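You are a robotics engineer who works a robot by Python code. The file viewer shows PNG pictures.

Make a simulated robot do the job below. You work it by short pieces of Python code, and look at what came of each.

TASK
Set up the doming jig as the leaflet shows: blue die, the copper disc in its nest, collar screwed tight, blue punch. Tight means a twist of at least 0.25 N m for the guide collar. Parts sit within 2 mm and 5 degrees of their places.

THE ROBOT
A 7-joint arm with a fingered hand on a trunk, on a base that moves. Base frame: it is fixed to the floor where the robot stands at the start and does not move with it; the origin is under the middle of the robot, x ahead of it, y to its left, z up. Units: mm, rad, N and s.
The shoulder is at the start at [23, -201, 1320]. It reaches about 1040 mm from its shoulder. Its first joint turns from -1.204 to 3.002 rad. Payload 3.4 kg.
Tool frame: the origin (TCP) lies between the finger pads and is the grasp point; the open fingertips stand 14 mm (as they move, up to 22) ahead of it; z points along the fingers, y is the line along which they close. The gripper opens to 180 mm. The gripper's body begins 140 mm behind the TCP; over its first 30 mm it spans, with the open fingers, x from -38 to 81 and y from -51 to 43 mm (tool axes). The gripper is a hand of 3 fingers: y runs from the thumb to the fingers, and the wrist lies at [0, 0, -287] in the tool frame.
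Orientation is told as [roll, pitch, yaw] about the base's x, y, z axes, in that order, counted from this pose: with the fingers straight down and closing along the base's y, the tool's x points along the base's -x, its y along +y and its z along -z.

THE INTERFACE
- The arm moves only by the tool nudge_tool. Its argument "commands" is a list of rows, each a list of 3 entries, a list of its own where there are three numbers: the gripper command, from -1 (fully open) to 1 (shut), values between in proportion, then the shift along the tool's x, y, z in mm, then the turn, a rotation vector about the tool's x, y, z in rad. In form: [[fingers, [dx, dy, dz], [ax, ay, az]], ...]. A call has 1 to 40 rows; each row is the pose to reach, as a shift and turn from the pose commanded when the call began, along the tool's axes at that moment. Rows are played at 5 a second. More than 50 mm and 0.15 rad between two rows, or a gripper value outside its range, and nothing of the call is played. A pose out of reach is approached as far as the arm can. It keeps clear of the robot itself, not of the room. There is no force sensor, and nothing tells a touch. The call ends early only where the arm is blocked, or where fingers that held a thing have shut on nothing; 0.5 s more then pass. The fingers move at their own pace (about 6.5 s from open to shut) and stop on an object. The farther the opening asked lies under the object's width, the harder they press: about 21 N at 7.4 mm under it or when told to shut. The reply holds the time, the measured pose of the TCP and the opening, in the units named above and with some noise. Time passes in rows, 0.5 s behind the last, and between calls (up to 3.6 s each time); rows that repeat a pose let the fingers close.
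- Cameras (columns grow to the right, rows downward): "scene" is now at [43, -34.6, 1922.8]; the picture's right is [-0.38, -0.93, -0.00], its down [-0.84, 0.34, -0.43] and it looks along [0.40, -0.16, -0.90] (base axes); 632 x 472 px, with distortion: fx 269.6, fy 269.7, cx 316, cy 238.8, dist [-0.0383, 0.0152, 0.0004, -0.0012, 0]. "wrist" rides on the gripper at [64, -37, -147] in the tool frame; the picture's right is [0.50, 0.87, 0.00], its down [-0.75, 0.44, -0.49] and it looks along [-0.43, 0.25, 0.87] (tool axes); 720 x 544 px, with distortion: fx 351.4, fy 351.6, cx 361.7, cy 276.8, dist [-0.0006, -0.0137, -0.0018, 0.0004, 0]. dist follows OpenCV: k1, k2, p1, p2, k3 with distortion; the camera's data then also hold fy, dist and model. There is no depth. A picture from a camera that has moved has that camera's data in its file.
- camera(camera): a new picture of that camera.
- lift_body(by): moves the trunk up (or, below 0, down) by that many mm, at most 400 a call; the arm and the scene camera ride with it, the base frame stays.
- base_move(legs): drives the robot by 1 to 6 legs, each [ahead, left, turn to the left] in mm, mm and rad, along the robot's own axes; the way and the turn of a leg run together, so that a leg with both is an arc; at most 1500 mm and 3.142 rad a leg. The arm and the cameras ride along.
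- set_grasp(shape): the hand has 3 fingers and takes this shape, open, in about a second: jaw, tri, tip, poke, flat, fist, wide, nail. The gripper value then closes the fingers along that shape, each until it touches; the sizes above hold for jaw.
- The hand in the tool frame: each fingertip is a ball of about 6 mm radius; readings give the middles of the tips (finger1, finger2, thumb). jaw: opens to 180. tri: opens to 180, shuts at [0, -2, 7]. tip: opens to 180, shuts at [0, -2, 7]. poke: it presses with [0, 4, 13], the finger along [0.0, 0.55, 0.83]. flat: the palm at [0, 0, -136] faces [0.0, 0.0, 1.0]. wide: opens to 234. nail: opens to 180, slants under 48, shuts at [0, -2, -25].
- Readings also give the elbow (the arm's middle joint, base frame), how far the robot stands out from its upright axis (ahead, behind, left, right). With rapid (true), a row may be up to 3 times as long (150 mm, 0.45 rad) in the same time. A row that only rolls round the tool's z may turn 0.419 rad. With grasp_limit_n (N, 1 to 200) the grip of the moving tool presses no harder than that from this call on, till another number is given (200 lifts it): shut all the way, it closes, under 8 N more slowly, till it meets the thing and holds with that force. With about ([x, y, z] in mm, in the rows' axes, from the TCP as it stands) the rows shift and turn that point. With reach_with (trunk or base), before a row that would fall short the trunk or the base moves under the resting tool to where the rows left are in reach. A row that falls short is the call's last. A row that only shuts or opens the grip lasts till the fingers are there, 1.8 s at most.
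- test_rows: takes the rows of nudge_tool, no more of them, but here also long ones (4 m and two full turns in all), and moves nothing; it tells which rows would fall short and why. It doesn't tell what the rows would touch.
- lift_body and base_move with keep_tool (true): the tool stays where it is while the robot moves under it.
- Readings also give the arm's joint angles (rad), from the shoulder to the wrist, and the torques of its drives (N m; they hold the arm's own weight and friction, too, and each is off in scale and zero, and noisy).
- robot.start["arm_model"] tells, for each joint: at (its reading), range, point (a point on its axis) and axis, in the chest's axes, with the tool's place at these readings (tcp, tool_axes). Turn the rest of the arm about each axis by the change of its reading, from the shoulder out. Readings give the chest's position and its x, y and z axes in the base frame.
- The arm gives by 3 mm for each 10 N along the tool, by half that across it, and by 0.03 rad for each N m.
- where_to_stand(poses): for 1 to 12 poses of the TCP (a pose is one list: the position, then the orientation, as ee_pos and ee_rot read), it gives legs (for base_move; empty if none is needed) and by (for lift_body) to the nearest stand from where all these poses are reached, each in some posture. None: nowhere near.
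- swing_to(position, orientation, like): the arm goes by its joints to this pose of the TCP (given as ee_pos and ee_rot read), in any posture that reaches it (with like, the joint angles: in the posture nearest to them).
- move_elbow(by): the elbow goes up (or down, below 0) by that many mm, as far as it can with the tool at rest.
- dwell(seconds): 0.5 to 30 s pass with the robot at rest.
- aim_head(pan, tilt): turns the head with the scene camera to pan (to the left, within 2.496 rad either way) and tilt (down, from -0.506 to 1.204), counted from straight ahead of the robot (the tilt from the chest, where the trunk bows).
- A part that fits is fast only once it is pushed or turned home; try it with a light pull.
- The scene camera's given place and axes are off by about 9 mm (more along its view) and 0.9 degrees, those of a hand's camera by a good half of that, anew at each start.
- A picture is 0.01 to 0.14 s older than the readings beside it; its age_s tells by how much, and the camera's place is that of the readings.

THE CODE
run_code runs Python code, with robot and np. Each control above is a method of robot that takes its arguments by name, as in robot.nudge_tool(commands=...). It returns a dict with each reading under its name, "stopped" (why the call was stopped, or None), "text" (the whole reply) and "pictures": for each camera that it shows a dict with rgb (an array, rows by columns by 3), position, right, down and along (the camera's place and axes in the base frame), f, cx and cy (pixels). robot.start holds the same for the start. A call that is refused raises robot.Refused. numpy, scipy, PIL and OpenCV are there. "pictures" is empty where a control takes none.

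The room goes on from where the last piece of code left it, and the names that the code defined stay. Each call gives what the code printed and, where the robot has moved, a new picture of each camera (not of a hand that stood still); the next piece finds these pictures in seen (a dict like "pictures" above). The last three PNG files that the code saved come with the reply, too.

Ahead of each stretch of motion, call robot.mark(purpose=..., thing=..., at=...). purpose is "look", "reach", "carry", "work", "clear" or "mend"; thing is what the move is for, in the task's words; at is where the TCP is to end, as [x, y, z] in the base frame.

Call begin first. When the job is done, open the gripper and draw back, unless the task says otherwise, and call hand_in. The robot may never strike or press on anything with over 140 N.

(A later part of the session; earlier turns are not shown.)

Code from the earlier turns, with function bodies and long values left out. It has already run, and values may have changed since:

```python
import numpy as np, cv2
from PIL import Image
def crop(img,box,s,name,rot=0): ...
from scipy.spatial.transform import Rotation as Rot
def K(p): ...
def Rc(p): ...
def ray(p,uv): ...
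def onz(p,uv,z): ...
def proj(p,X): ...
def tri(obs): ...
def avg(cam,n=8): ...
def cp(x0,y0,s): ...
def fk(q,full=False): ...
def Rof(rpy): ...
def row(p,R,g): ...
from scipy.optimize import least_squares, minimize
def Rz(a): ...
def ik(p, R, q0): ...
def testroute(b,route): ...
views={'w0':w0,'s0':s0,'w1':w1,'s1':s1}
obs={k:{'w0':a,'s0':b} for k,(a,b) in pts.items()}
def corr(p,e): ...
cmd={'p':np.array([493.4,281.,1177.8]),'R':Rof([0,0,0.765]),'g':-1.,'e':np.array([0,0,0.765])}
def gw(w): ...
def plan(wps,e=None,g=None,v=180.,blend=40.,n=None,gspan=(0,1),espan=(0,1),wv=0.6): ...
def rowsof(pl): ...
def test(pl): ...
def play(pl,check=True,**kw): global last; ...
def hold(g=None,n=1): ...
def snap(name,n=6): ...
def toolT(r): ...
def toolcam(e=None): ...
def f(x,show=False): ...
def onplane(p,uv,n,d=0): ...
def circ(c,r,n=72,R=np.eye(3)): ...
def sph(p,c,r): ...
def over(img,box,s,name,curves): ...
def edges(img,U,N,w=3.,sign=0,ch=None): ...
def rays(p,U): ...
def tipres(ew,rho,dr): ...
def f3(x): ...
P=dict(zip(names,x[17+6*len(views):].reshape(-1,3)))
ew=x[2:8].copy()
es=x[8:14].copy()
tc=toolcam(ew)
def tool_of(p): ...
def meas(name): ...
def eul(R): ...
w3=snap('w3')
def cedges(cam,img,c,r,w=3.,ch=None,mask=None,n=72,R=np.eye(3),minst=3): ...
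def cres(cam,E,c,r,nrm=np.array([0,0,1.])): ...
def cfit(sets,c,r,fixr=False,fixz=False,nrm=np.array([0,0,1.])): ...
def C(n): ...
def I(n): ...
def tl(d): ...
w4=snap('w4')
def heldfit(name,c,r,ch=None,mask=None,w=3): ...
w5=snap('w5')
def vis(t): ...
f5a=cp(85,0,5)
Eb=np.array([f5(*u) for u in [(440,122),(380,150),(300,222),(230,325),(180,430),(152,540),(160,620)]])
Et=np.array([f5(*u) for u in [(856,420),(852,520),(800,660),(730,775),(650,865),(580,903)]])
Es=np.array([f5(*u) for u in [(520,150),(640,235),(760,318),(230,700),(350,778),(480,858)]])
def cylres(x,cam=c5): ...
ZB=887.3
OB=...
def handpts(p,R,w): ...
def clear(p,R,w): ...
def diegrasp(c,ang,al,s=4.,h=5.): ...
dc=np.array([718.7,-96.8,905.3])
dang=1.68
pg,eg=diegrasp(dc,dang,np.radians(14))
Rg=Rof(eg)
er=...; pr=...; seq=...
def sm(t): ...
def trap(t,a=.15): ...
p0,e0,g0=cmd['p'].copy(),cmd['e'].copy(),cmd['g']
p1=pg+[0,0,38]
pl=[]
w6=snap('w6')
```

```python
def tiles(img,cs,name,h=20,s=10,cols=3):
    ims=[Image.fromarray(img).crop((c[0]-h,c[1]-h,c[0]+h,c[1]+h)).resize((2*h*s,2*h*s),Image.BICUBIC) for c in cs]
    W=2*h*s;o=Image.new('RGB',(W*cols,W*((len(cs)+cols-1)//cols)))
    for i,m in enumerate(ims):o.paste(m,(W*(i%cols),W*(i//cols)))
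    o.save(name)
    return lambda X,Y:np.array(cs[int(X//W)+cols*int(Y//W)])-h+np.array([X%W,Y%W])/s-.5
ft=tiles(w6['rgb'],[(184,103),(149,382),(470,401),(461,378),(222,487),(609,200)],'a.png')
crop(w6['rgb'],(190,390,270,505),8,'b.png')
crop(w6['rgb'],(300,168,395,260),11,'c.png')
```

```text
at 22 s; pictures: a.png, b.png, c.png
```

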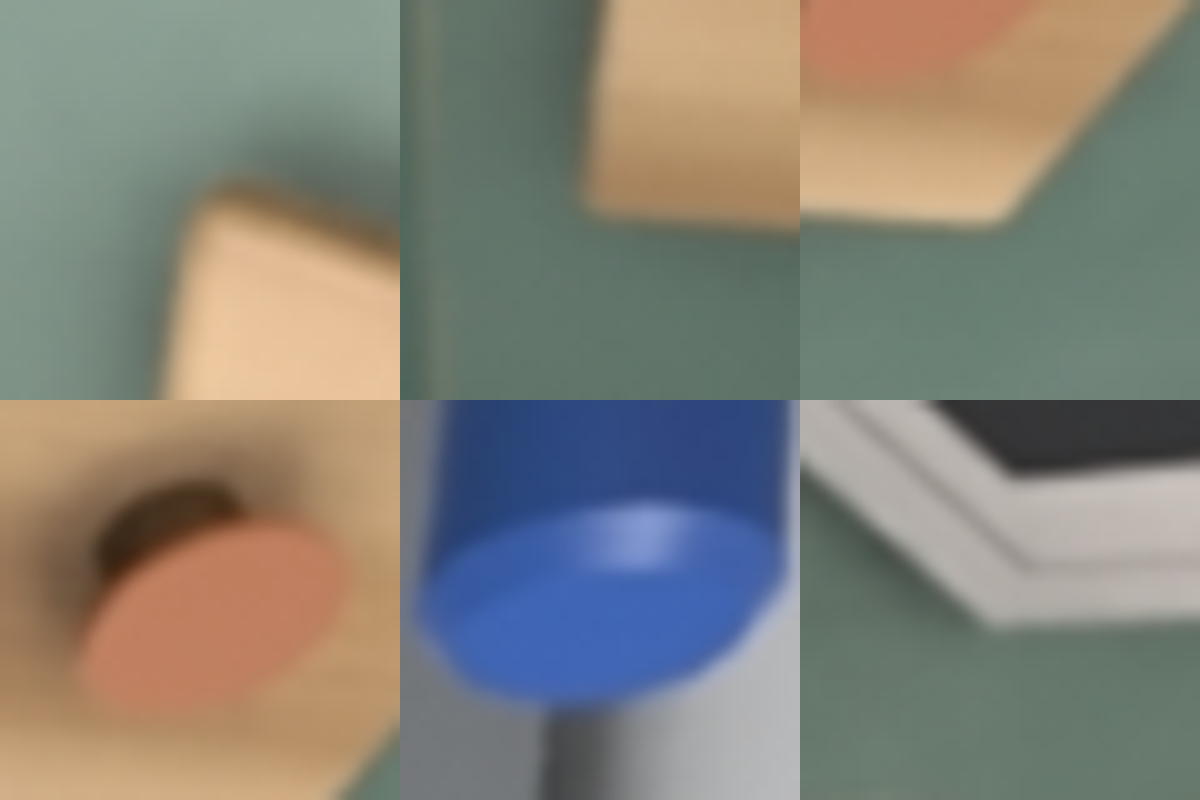

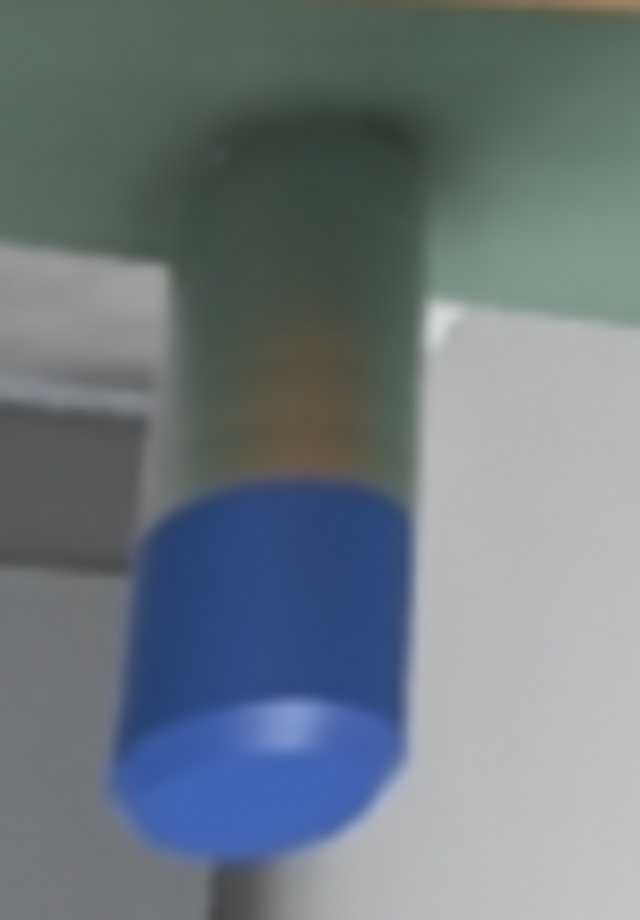

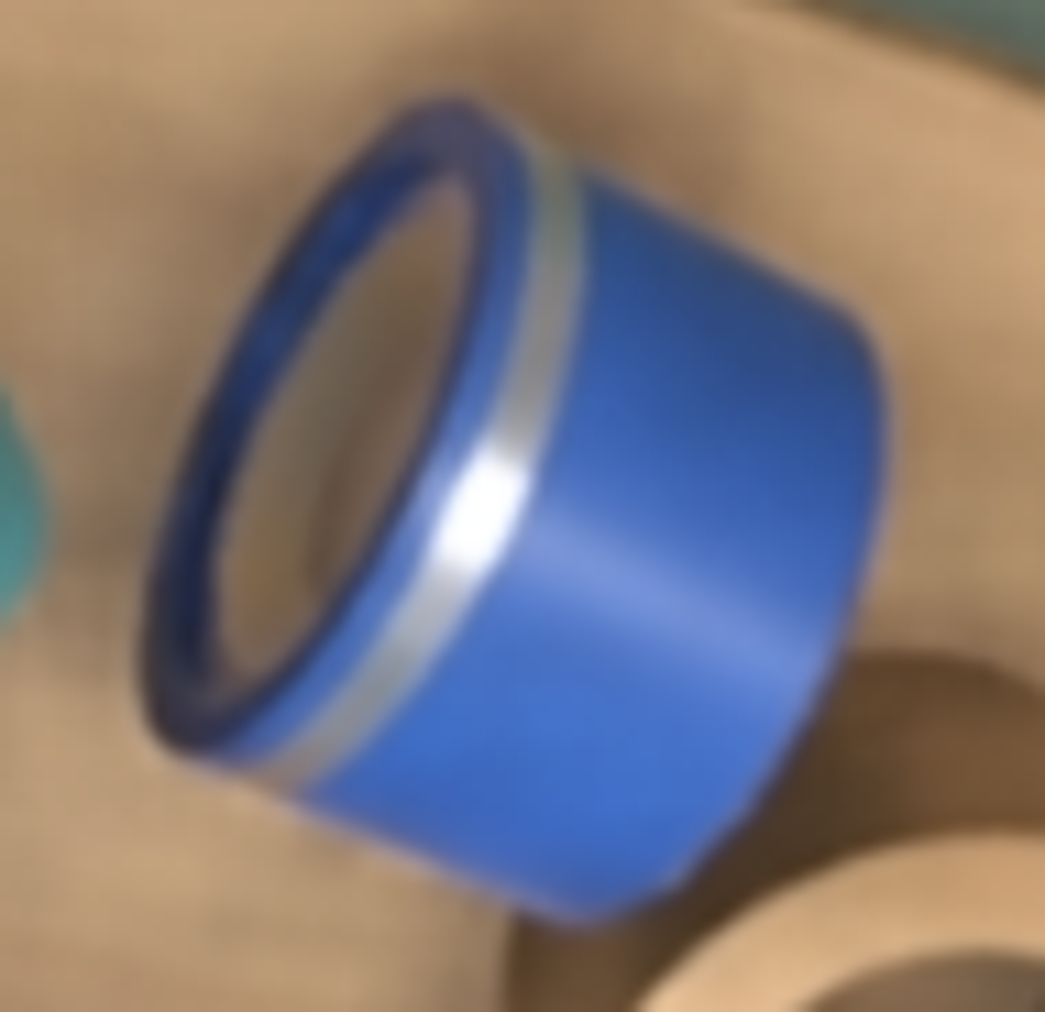

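```python
f6=cp(230,100,4.5)
views.update(w3=w3,w4=w4,w5=w5,w6=w6)
obs['b2'].update(w6=ft(200,206),w5=f5a(1101,992),w3=cp(230,120,3.2)(965,543));obs['b1']['w6']=ft(582,215);obs['b3']['w6']=ft(1003,227)
obs['disc']['w6']=ft(214,621);obs['bluepunch']['w6']=ft(602,635);obs['leaf']['w6']=ft(986,632)
obs['redpunch'].update(w6=f6(134,890),w5=f5a(767,524))
def centre(n_,c,r,ch=None,mask=None,w=5):
    for it in range(3):
        E=cedges(C(n_),I(n_),c,r,w=w if it==0 else 1.5,ch=ch,mask=mask);c,r,e=cfit([(C(n_),E)],c,r,fixz=True)
    return c,r,e,E
for n_ in ('w2','w3','w4','w5','w6'):
    c,r_,e,E=centre(n_,np.array([698,-130.2,909.5]),14.6,ch=[1,1,1]);obs['holder'][n_]=proj(C(n_),c)[0];print(n_,c.round(1),round(r_,2),round(e,2))
def BA(show=True):
    global ew,es,tc,P,PV
    names=list(obs);vn=list(views)
    X0=np.array([P[k] if k in P else tri([(views[v],u) for v,u in obs[k].items()])[0] for k in names])
    def cams(x):
        o={}
        for v,d in zip(vn,x[17:17+6*len(vn)].reshape(-1,6)):
            q=corr(views[v],x[2:8] if v[0]=='w' else x[8:14]);t=tool_of(views[v])[0] if v[0]=='w' else q['position']
            D_=Rot.from_rotvec(d[3:]).as_matrix();q['position']=t+D_@(q['position']-t)+d[:3];q['right'],q['down'],q['along']=(D_@Rc(q)).T;o[v]=q
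        return o
    idx={v:[i for i,k in enumerate(names) if v in obs[k]] for v in vn}
    def F(x):
        X=x[17+6*len(vn):].reshape(-1,3);od=x[14:17];vs=cams(x)
        r=[x[1:2],x[2:5]/3,x[5:8]/.006,x[8:11]/6,x[11:14]/.01,od/[3,3,.005],(x[17:17+6*len(vn)].reshape(-1,6)/[.6,.6,.6,.0015,.0015,.0015]).ravel(),tipres(x[2:8],x[0],x[1])/.5]
        for v in vn:
            if not idx[v]: continue
            Y=X[idx[v]];Y=Y@Rz(od[2]).T+[od[0],od[1],0] if v in('w0','s0') else Y
            r.append(((proj(vs[v],Y)-[obs[names[i]][v] for i in idx[v]])/.35).ravel())
        z=lambda k:X[names.index(k),2]
        r.append(3*np.array([z('b1')-z('b2'),z('b1')-z('b3'),z('b1')-z('b4'),z('p1')-z('p2'),z('p1')-z('p3'),z('p1')-z('p4')]))
        return np.concatenate(r)
    s=least_squares(F,np.r_[7.4,1.5,ew,es,np.zeros(3+6*len(vn)),X0.ravel()],x_scale='jac',loss='soft_l1');x=s.x
    ew,es=x[2:8].copy(),x[8:14].copy();tc=toolcam(ew);P=dict(zip(names,x[17+6*len(vn):].reshape(-1,3)));PV=cams(x)
    if show:
        print(x[:17].round(4),'rms',np.sqrt(np.mean(s.fun**2)))
        for v,d in zip(vn,x[17:17+6*len(vn)].reshape(-1,6)): print(v,d[:3].round(1),d[3:].round(4))
        print({k:v.round(1).tolist() for k,v in P.items()})
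BA()
f6c=cp(300,168,11)
E6=[np.array([f6c(*u) for u in L_]) for L_ in ([(865,335),(886,410),(882,500),(845,645),(790,755),(720,845),(650,903),(590,926)],[(450,97),(395,125),(300,225),(215,390),(160,545),(139,660),(155,732)],[(530,135),(680,222),(810,295),(240,778),(400,852),(520,910)])]
def cyl2(x):
    c=x[:3];a=np.array([np.cos(x[3]),np.sin(x[3]),0]);Rr=np.c_[np.cross(a,[0,0,1]),[0,0,-1],a];out=[]
    for cam,(Eb_,Et_,Es_) in ((PV['w5'],(Eb,Et,Es)),(PV['w6'],E6)):
        for E,cc in ((Eb_,c),(Et_,c+a*x[4])):
            U=proj(cam,circ(cc,x[5],2880,Rr));out+=[np.min(np.linalg.norm(U-e,axis=1))*.6 for e in E]
        d=rays(cam,Es_);n=np.cross(d,a);n/=np.linalg.norm(n,axis=1)[:,None];out+=list(np.abs(n@(c-cam['position']))-x[5])
    return np.array(out)
s_=least_squares(cyl2,[718.5,-96.5,905.5,1.68,23.5,18],diff_step=1e-4);print(s_.x,np.abs(s_.fun).max());print(meas('w6')[0],eul(meas('w6')[1]),cmd['p'],cmd['e'])
```

```text
w2 [ 698.4 -130.   909.5] 14.72 0.01
w3 [ 698.3 -129.1  909.5] 14.9 0.04
w4 [ 698.9 -128.6  909.5] 15.0 0.04
w5 [ 698.3 -129.6  909.5] 14.62 0.0
w6 [ 698.9 -129.9  909.5] 14.7 0.01
[ 7.4005  1.2922  2.5159  2.6794  0.7636  0.004   0.0122  0.0012 -1.0859 -1.8986 -0.4618 -0.0007 -0.0127  0.0098  0.6382 -0.9331  0.0006] rms 0.6312807756233719
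w0 [-0.1  0.   0.8] [ 0.0008 -0.0008  0.    ]
s0 [0.1 0.  0. ] [ 0.0002 -0.0003  0.    ]
w1 [ 0.2 -0.  -0.2] [-0.0005  0.0002  0.0008]
s1 [-0. -0. -0.] [-0.      0.0002 -0.0001]
w2 [ 0.3  0.7 -0.1] [ 0.0011  0.0002 -0.0011]
w3 [ 0.2  0.1 -0.3] [-0.0005  0.0002  0.0016]
w4 [-0.3 -0.5 -0.1] [-0.     -0.      0.0001]
w5 [0.2 0.1 0.2] [-0.0003 -0.0012 -0.0003]
w6 [-0.7 -0.2 -0.1] [ 0.0002 -0.0005 -0.0001]
{'bluedie': [737.2, -111.3, 912.0], 'holder': [698.6, -129.2, 910.4], 'reddie': [603.6, -163.4, 912.6], 'bluepunch': [490.7, -117.5, 948.7], 'redpunch': [678.8, -51.7, 957.0], 'disc': [631.1, -291.0, 899.0], 'b1': [517.0, -41.4, 888.2], 'b2': [719.6, 9.9, 888.1], 'b3': [595.7, -350.7, 888.2], 'b4': [797.3, -299.3, 888.2], 'boss': [616.6, 215.3, 923.2], 'p1': [536.2, 240.7, 901.3], 'p2': [654.4, 289.5, 901.3], 'p3': [695.0, 190.2, 901.2], 'p4': [577.1, 142.0, 901.2], 'leaf': [825.3, -265.2, 885.0], 'collar': [715.4, -420.5, 925.5], 'leafL': [798.8, 153.0, 875.8], 'tblBL': [968.8, 535.2, 881.1]}
[718.74522076 -96.31714141 906.60061071   1.6570966   23.53702794  17.96355787] 0.5768497918139567
[717.95633326 -78.12687219 952.81175614] [ 0.24787789 -0.00174207 -3.0381325 ] [716.64629251 -78.06860443 951.81335946] [0.2443461  0.         3.25079633]
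at 22 s; pictures: none, as the robot has not moved
```

```python
ZB=888.3
dc=s_.x[:3].copy();dang=s_.x[3]
pg,eg=diegrasp(dc,dang,np.radians(14),s=4.5,h=4.)
off=np.array([0.6,-0.25,0.9])
pl=plan([pg-off],e=eg-[0.003,0,-0.004],n=7)
pl+=[(pl[-1][0],pl[-1][1],gw(25)),(pl[-1][0],pl[-1][1],1.)]+[(pl[-1][0],pl[-1][1],1.)]*2
play(pl,grasp_limit_n=10);w7=snap('w7')
crop(w7['rgb'],(250,150,470,340),5,'a.png')
```

```text
t 25.7 pos [718.2, -77.2, 913.8] rot [0.243, 0.0, -3.052] d [ 1.7 -0.5  0.6] w 34.9 
 tips [[21.3, 6.6, 6.1], [-21.1, 6.0, 6.4], [0.0, -13.1, 3.1]] 
 q [0.504, 1.707, -0.932, 1.52, -1.646, 1.271, -0.988] 
 tau [8.5, 19.57, 9.53, 0.95, 0.8, -0.05, -0.07] elbow [457.9, -208.5, 1351.3] chest [40.1, 190.3, 1318.9]
at 26 s; pictures: scene, wrist, a.png
```

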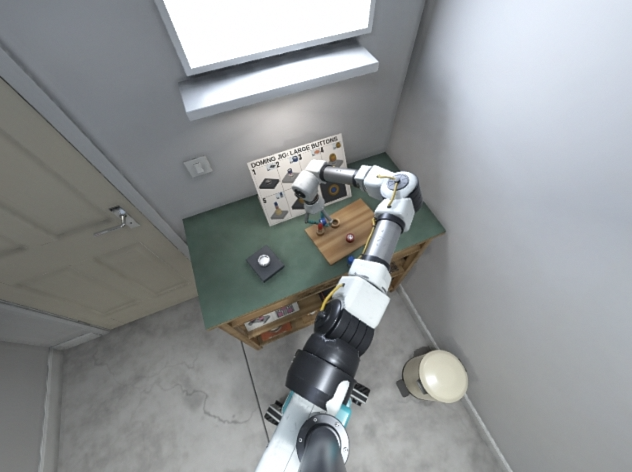

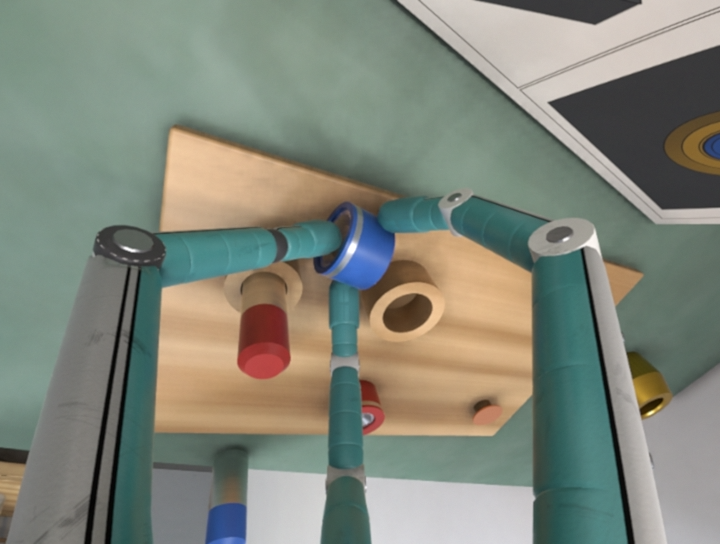

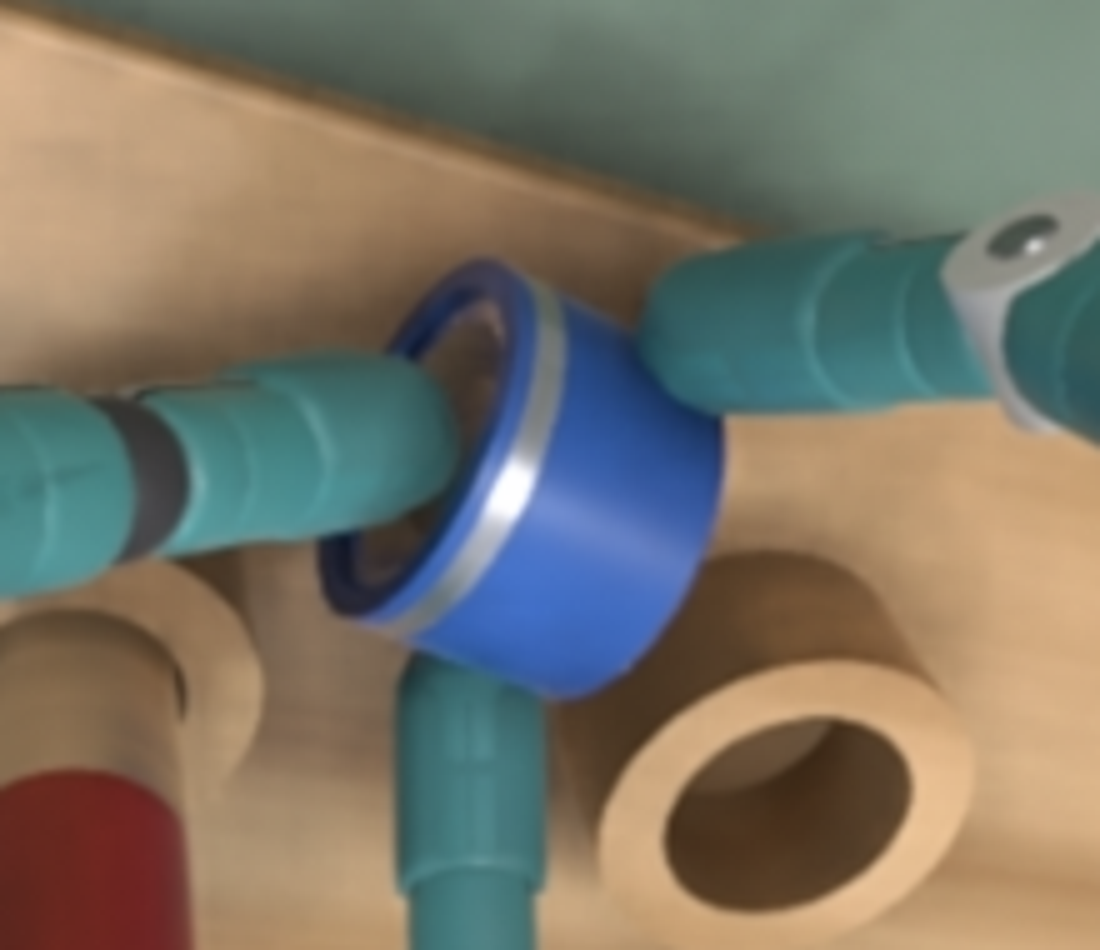

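```python
play(plan([cmd['p']+[1,0,12]],n=3));w8=snap('w8')
Image.fromarray(np.hstack([cv2.resize(I(n_)[170:320,280:430],None,fx=4,fy=4,interpolation=cv2.INTER_CUBIC) for n_ in ('w7','w8')])).save('a.png')
```

```text
t 26.8 pos [718.5, -77.5, 925.6] rot [0.243, 0.0, -3.052] d [ 1.  -0.8  0.4] w 35.0 
 tips [[21.3, 6.6, 6.1], [-21.1, 6.0, 6.4], [0.0, -13.1, 3.1]] 
 q [0.51, 1.723, -0.92, 1.529, -1.637, 1.29, -0.993] 
 tau [8.86, 19.77, 10.48, 0.17, 0.53, 0.14, 0.0] elbow [454.2, -211.0, 1355.2] chest [40.3, 190.3, 1318.9]
at 27 s; pictures: scene, wrist, a.png
```

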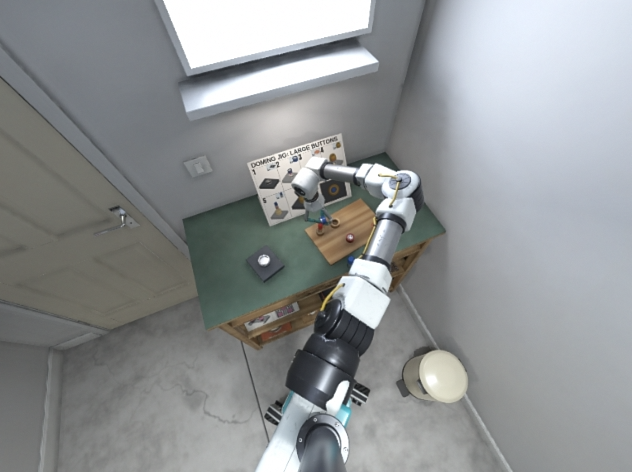

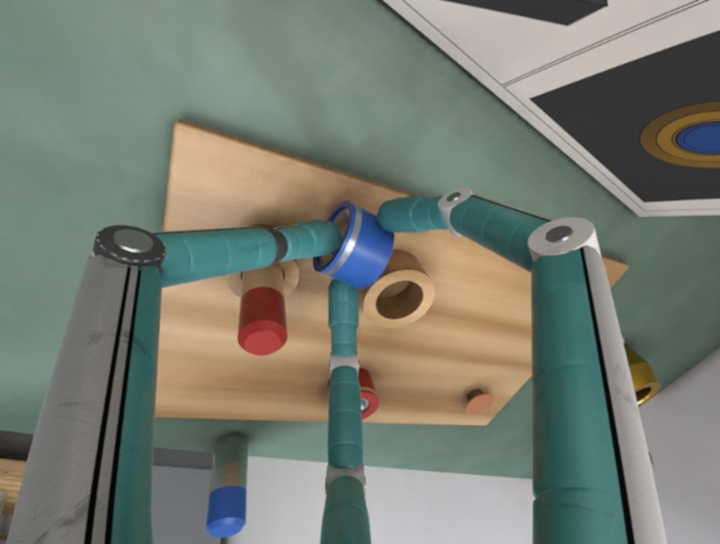

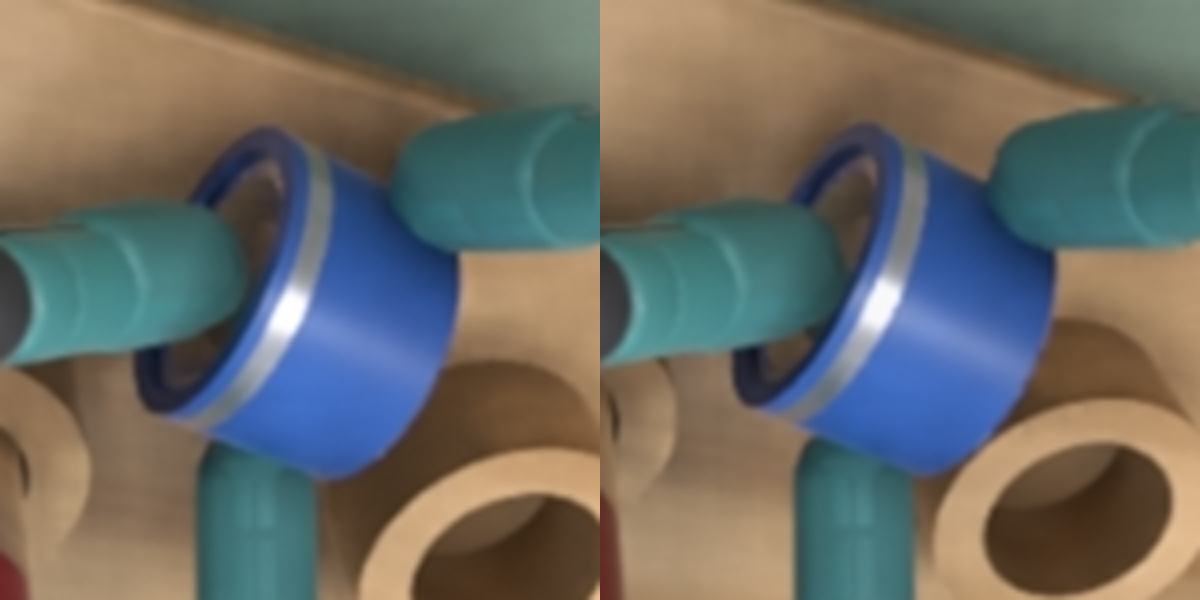

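```python
w8b=snap('w8b')
def dieoutline(cam,c,a,L_=23.5,r=18,n=90):
    a=a/np.linalg.norm(a);u=np.cross(a,[.3,.5,.8]);u/=np.linalg.norm(u);Rr=np.c_[u,np.cross(a,u),a]
    return proj(cam,circ(c,r,n,Rr)),proj(cam,circ(c+a*L_,r,n,Rr))
def bluemask(img): 
    f_=img.astype(float);return np.clip((f_[...,2]-f_[...,1]-5)/20,0,1)
for nm,img in (('w7',I('w7')),('w8',I('w8')),('seen',seen['wrist']['rgb']),('w8b',I('w8b'))):
    m=bluemask(img)[190:300,305:405];yy,xx=np.mgrid[190:300,305:405];print(nm,(m*xx).sum()/m.sum(),(m*yy).sum()/m.sum(),m.sum())
f7=cp(250,150,5)
E7=[np.array([f7(*u) for u in L_]) for L_ in ([(724,440),(719,500),(695,570),(662,630),(625,672),(570,699)],[(485,256),(445,275),(400,335),(319,560),(326,600)],[(540,280),(620,330),(400,637),(470,668),(535,692)])]
def cyl1(x,E,cam):
    c=x[:3];a=np.array([x[3],-1,x[4]]);a/=np.linalg.norm(a);U0,U1=dieoutline(cam,c,a,n=2880);out=[]
    for E_,U in ((E[0],U0),(E[1],U1)): out+=[np.min(np.linalg.norm(U-e,axis=1))*.5 for e in E_]
    d=rays(cam,E[2]);n=np.cross(d,a);n/=np.linalg.norm(n,axis=1)[:,None]
    return np.r_[out,np.abs(n@(c-cam['position']))-18,(c+6*a)[0]*.5]
s7=least_squares(cyl1,[0.1,12,7,0.01,.25],args=(E7,tc),diff_step=1e-2);print(s7.x,np.abs(s7.fun).max())
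over(I('w8b'),(280,170,430,320),7,'a.png',dieoutline(tc,s7.x[:3],np.array([s7.x[3],-1,s7.x[4]])))
```

```text
w7 362.1352095571622 251.5791205377316 3540.8
w8 360.99669700320385 250.47634033625357 3527.1
seen 361.0060394692073 250.48945219462402 3526.7999999999997
w8b 360.9627509587187 250.40259136025264 3546.4
[ 0.07281546 11.34469568 10.10842155  0.02702079 -0.2228994 ] 0.4194442249243231
at 27 s; pictures: a.png
```

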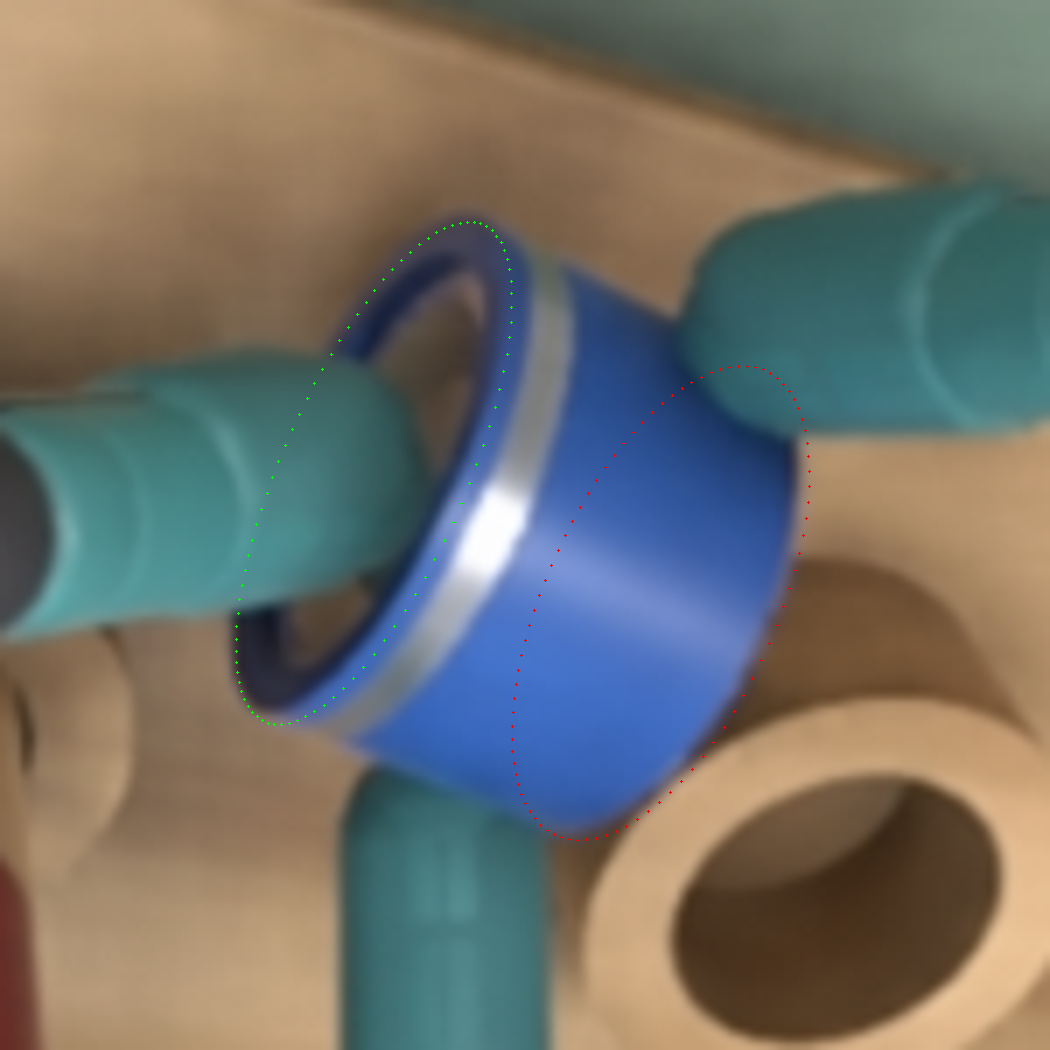

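```python
cb=np.array([0.1,10.6,10.7]);ab=np.array([0.026,-0.976,-0.218])
e0=cmd['e'].copy();e1=np.array([np.radians(-60),0,2.7])
b0=cmd['p']+off+cmd['R']@cb;b1=np.array([738,-200,0.])
def low(R): return 18*np.sqrt(1-(R@ab)[2]**2)
pl=[];n=15
for k in range(1,n+1):
    t=k/n;e=e0+(e1-e0)*trap((k-1)/(n-2),.2);R=Rof(e)
    u=sm((k-1)/(n-2));h=np.interp(k,[0,1,2,3,7,9,11,13,14,15],[11.5,17,24,27,27,22,14,8,5.8,5])
    b=np.r_[b0[:2]+(b1[:2]-b0[:2])*u,ZB+low(R)+h]
    pl.append((b-R@cb-off,e,1.))
print([clear(p+off,Rof(e),34) for p,e,g in pl][::2])
robot.mark(purpose='mend',thing='blue die',at=[float(v) for v in pl[-1][0]])
play(pl);w9=snap('w9')
Image.fromarray(np.hstack([cv2.resize(I(n_)[170:320,280:430],None,fx=4,fy=4,interpolation=cv2.INTER_CUBIC) for n_ in ('w8','w9')])).save('a.png')
```

```text
[{'holder': 16.3, 'redhold': 13.4, 'redpunch': 19.9, 'board': 22.7}, {'holder': 21.7, 'redhold': 24.1, 'redpunch': 21.8}, {'holder': 19.0}, {'holder': 16.5}, {'holder': 11.9, 'board': 29.1}, {'holder': 24.2, 'board': 16.6}, {'board': 6.8}, {'disc': 26.0, 'board': 3.3}]
t 31.1 pos [736.0, -204.7, 912.7] rot [-1.049, 0.002, 2.698] d [ 0.4 -1.4  0.4] w 35.0 
 tips [[21.3, 6.6, 6.1], [-21.1, 6.0, 6.4], [0.0, -13.1, 3.1]] 
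 q [0.92, 1.672, -2.52, 1.045, 0.953, 1.381, -2.63] 
 tau [0.54, 17.05, 1.64, -3.45, 0.94, 0.81, 0.02] elbow [431.9, -232.8, 1311.1] chest [41.0, 189.8, 1321.7]
at 31 s; pictures: scene, wrist, a.png
```

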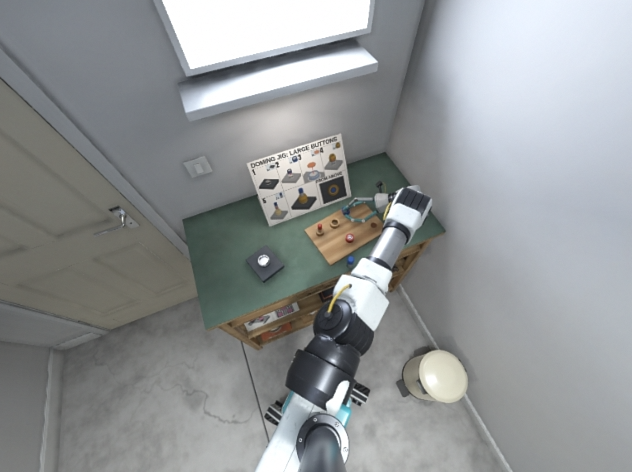

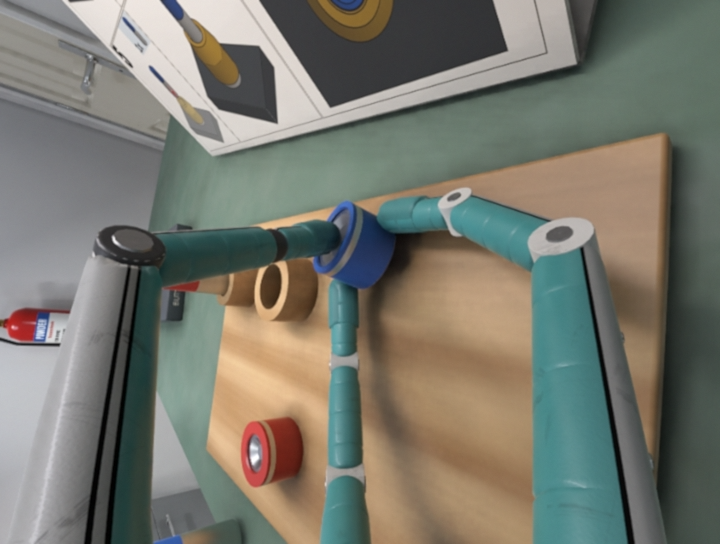

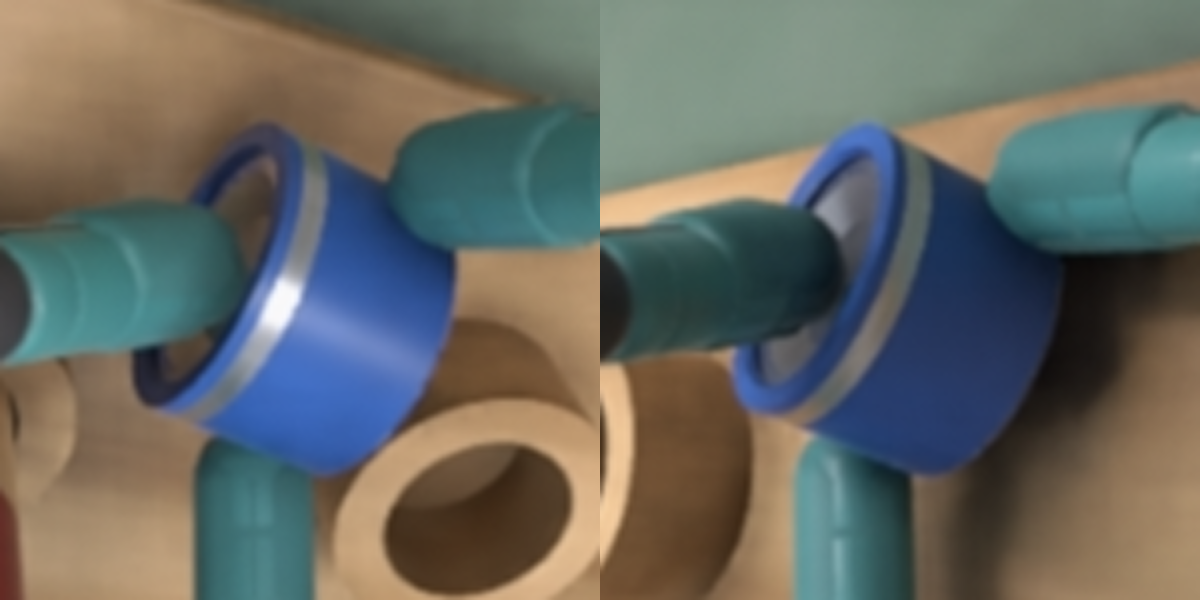

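```python
p0,e0=cmd['p'].copy(),cmd['e'].copy()
pl=[(p0+[0,0,dz],e0,g) for dz,g in [(-2,1),(-3.5,1),(-3.4,gw(54)),(-3,gw(54)),(-2.5,gw(54)),(-1.5,gw(54)),(-.5,gw(54)),(.5,gw(54)),(1,gw(54)),(1.5,gw(54)),(2,gw(54))]]
play(pl);w10=snap('w10')
crop(w10['rgb'],(250,150,470,340),5,'a.png')
```

```text
t 34.9 pos [734.6, -204.3, 915.8] rot [-1.049, 0.0, 2.698] d [-1.  -1.   1.5] w 54.4 
 tips [[29.8, 17.6, 7.6], [-28.5, 18.4, 7.8], [0.2, -33.0, 7.5]] 
 q [0.752, 1.662, -2.386, 1.052, 0.986, 1.396, -2.641] 
 tau [-0.58, 18.8, 0.93, -3.83, 0.69, 0.48, -0.07] elbow [435.6, -228.7, 1314.3] chest [39.9, 190.4, 1320.5]
at 35 s; pictures: scene, wrist, a.png
```

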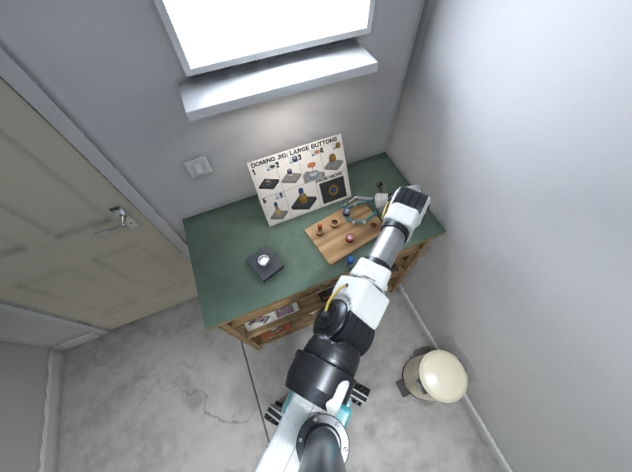

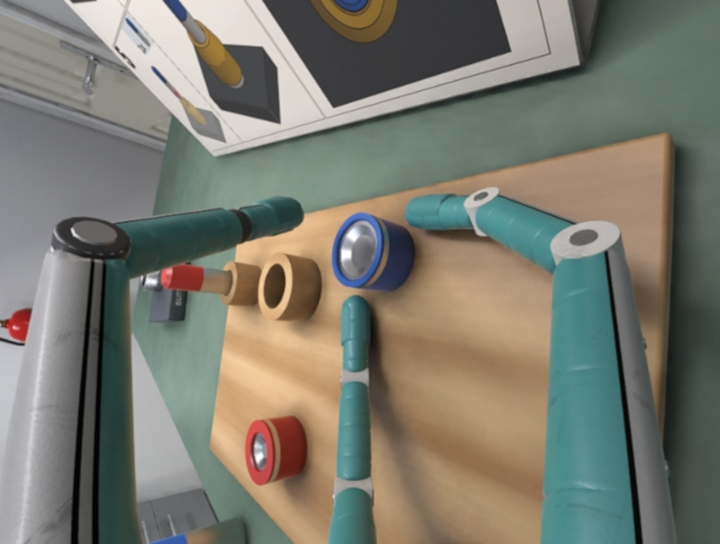

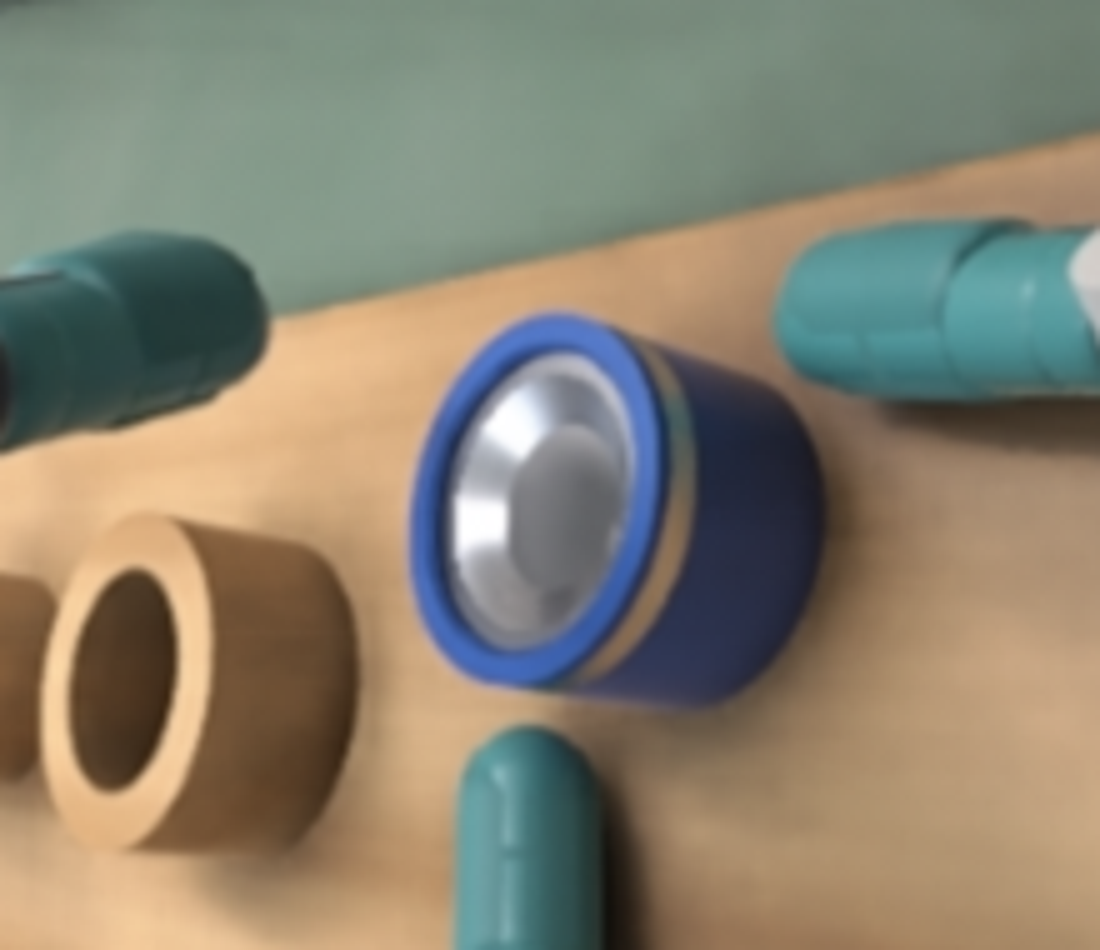

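```python
c=onz(C('w10'),cp(250,150,5)(537,500),911.8)
c,r_,e,E=centre('w10',c,17.8,ch=[.7,0,-1],mask=[(120,290)],w=3);print(c,r_,e)
hc=centre('w10',P['holder'],14.6,ch=[1,1,1]);print(hc[:3])
die=c.copy()
over(I('w10'),(320,200,430,300),8,'a.png',[proj(C('w10'),circ(c,18)),proj(C('w10'),circ(c-[0,0,23.5],18)),proj(C('w10'),circ(c-[0,0,2.5],14.5))])
B=P['boss']
over(I('w5'),(560,225,640,320),9,'b.png',[proj(PV['w5'],circ(B,22.5)),proj(PV['w5'],circ(B,19)),proj(PV['w5'],circ(B-[0,0,12],18.5))])
crop(I('w5'),(560,225,640,320),9,'c.png')
```

```text
[ 737.04730143 -200.1178586   911.80000002] 18.175890026639532 0.014633533931213805
(array([ 698.3826979 , -128.2584755 ,  910.44536517]), np.float64(14.516687150107227), np.float64(0.06328681086146126))
at 35 s; pictures: a.png, b.png, c.png
```

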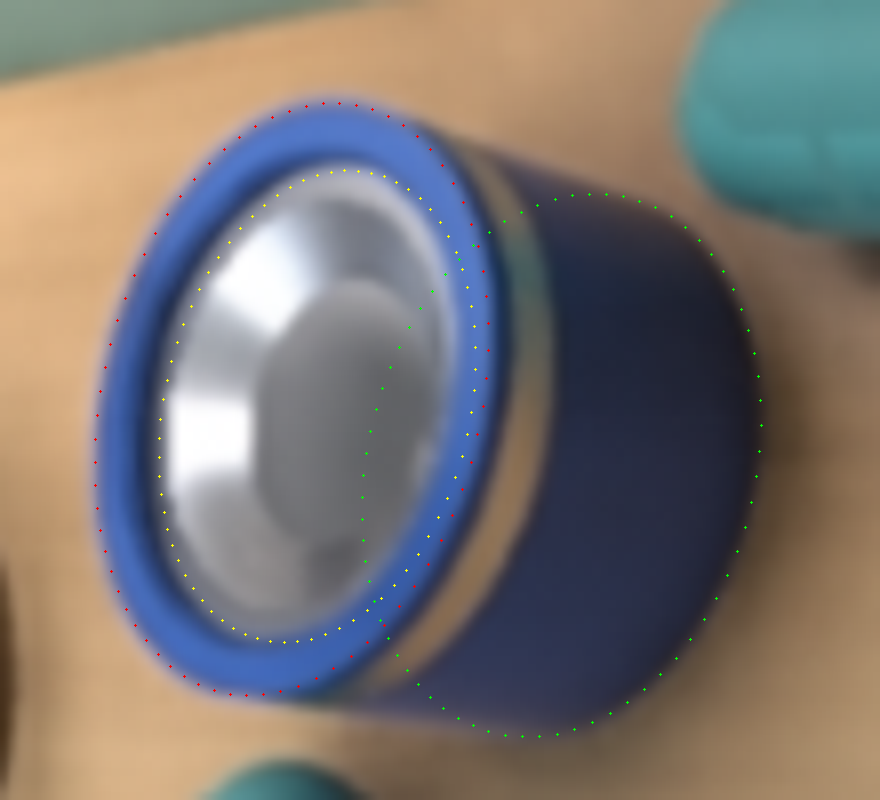

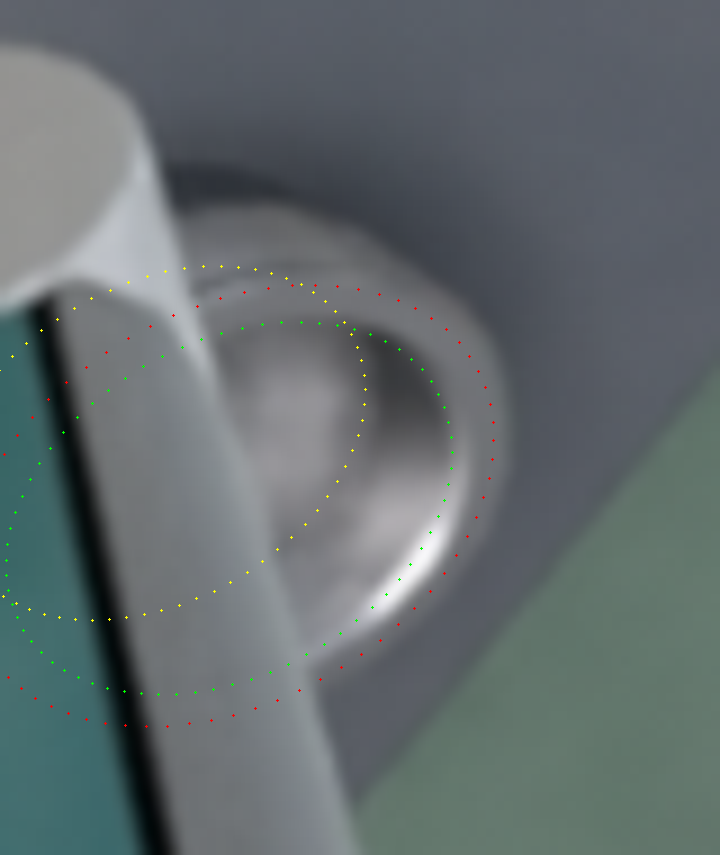

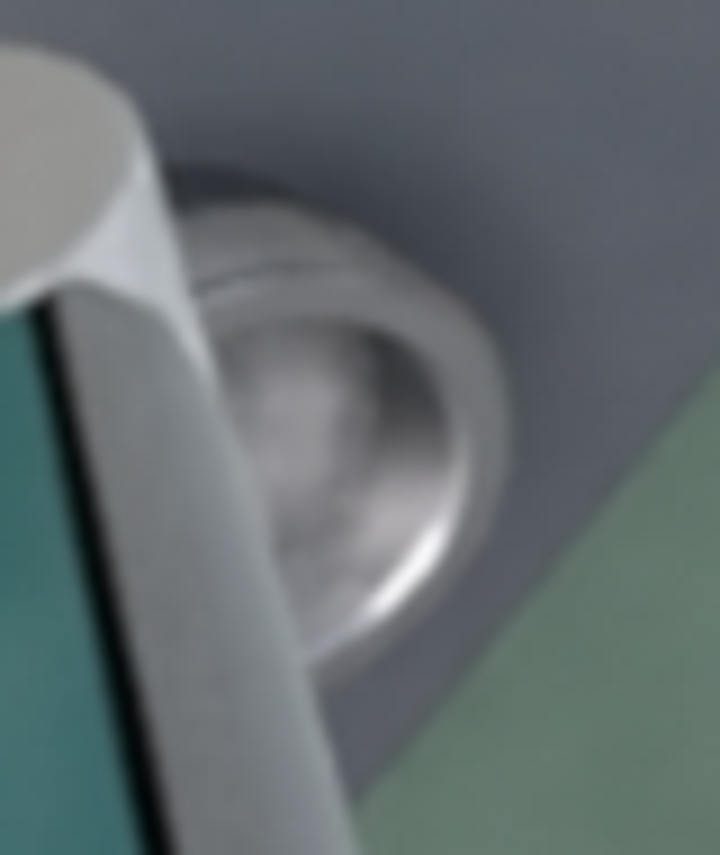

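```python
off=np.array([0.3,-0.7,0.8])
p0,e0=cmd['p'].copy(),cmd['e'].copy();e1=np.array([0,0,2.7])
m0=p0+off+cmd['R']@[0,0,7];m1=np.array([737.1,-200.8,902.3]);pl=[];n=14
for k in range(1,n+1):
    e=e0+(e1-e0)*trap(k/12,.2);m=m0+(m1-m0)*np.array([sm(k/8),sm(k/8),sm((k-7)/7)])+[0,0,3*np.sin(np.pi*min(k/10,1))]
    pl.append((m-Rof(e)@[0,0,7]-off,e,gw(54)))
robot.mark(purpose='mend',thing='blue die',at=[737.1,-200.8,909.3])
play(pl);w11=snap('w11')
print(heldfit('w11',[0,0,-2.5],18.15,[.7,0,-1],w=6),meas('w11')[0],eul(meas('w11')[1]))
crop(w11['rgb'],(250,150,470,340),5,'a.png')
```

```text
t 38.7 pos [737.6, -200.7, 909.5] rot [0.0, -0.001, 2.699] d [ 0.8 -0.6  1. ] w 53.3 
 tips [[29.5, 16.8, 7.7], [-29.4, 16.6, 8.1], [0.2, -33.0, 7.5]] 
 q [-0.192, 1.995, -1.079, 1.306, -0.384, 0.726, -1.438] 
 tau [6.97, 24.15, 3.32, -4.07, 0.66, -0.09, -0.1] elbow [467.7, -166.1, 1446.1] chest [41.4, 190.7, 1320.1]
(array([ 0.05,  1.28, -2.68]), np.float64(0.043)) [ 738.05575344 -201.8050128   909.34940611] [ 0.00117233 -0.00346617  2.6962383 ]
at 39 s; pictures: scene, wrist, a.png
```

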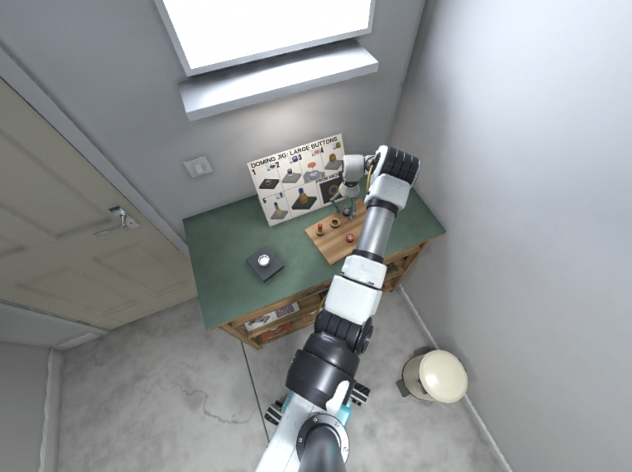

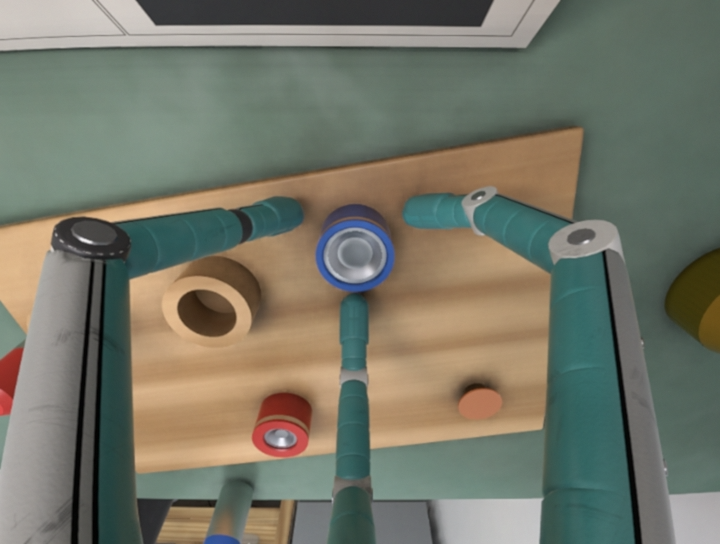

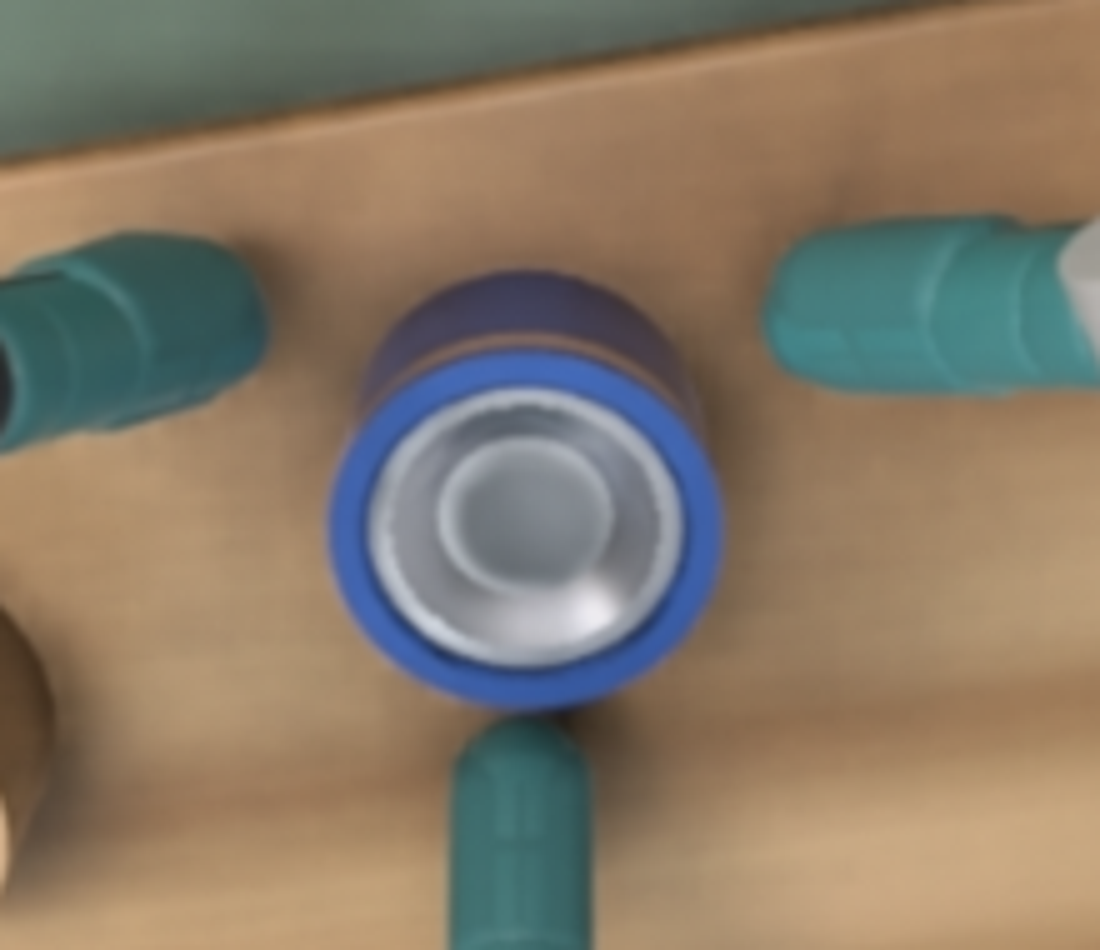

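```python
p1=tl([0,1.1,0]);e0=cmd['e'].copy()
pl=[(p1,e0,gw(50)),(p1,e0,1.),(p1,e0,1.),(p1,e0,1.)]
play(pl,grasp_limit_n=10);w12=snap('w12');print(heldfit('w12',[0,0,-2.5],18.15,[.7,0,-1],w=5))
robot.mark(purpose='carry',thing='blue die',at=[616.6,215.3,938.])
play(plan([cmd['p']+[0,0,16]],n=3));w13=snap('w13');print(heldfit('w13',[0,0,-2.5],18.15,[.7,0,-1],w=5))
def side(ns,box=(280,170,430,320),s=4,name='a.png'):
    Image.fromarray(np.hstack([cv2.resize(I(n_)[box[1]:box[3],box[0]:box[2]],None,fx=s,fy=s,interpolation=cv2.INTER_CUBIC) for n_ in ns])).save(name)
side(['w12','w13'])
```

```text
t 40.4 pos [736.7, -201.4, 908.8] rot [0.0, -0.001, 2.699] d [ 0.4 -0.3  0.3] w 31.4 
 tips [[19.4, 11.0, 7.4], [-18.5, 10.8, 7.2], [-0.8, -20.7, 6.3]] 
 q [-0.188, 1.995, -1.084, 1.307, -0.384, 0.724, -1.442] 
 tau [5.97, 24.86, 3.62, -3.63, 0.66, -0.06, -0.03] elbow [465.1, -169.0, 1450.4] chest [41.5, 190.7, 1320.1]
(array([ 0.26,  0.52, -3.46]), np.float64(0.041))
t 41.5 pos [737.2, -202.2, 925.0] rot [0.0, -0.001, 2.699] d [ 0.9 -1.1  0.5] w 32.0 
 tips [[19.4, 11.0, 7.4], [-18.5, 10.8, 7.2], [-0.6, -21.2, 7.5]] 
 q [-0.164, 2.025, -1.101, 1.321, -0.377, 0.74, -1.445] 
 tau [7.01, 25.75, 3.35, -3.68, 0.73, 0.02, -0.06] elbow [462.9, -168.4, 1460.5] chest [41.7, 190.6, 1320.1]
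(array([ 0.81,  0.27, -3.73]), np.float64(0.053))
at 41 s; pictures: scene, wrist, a.png
```

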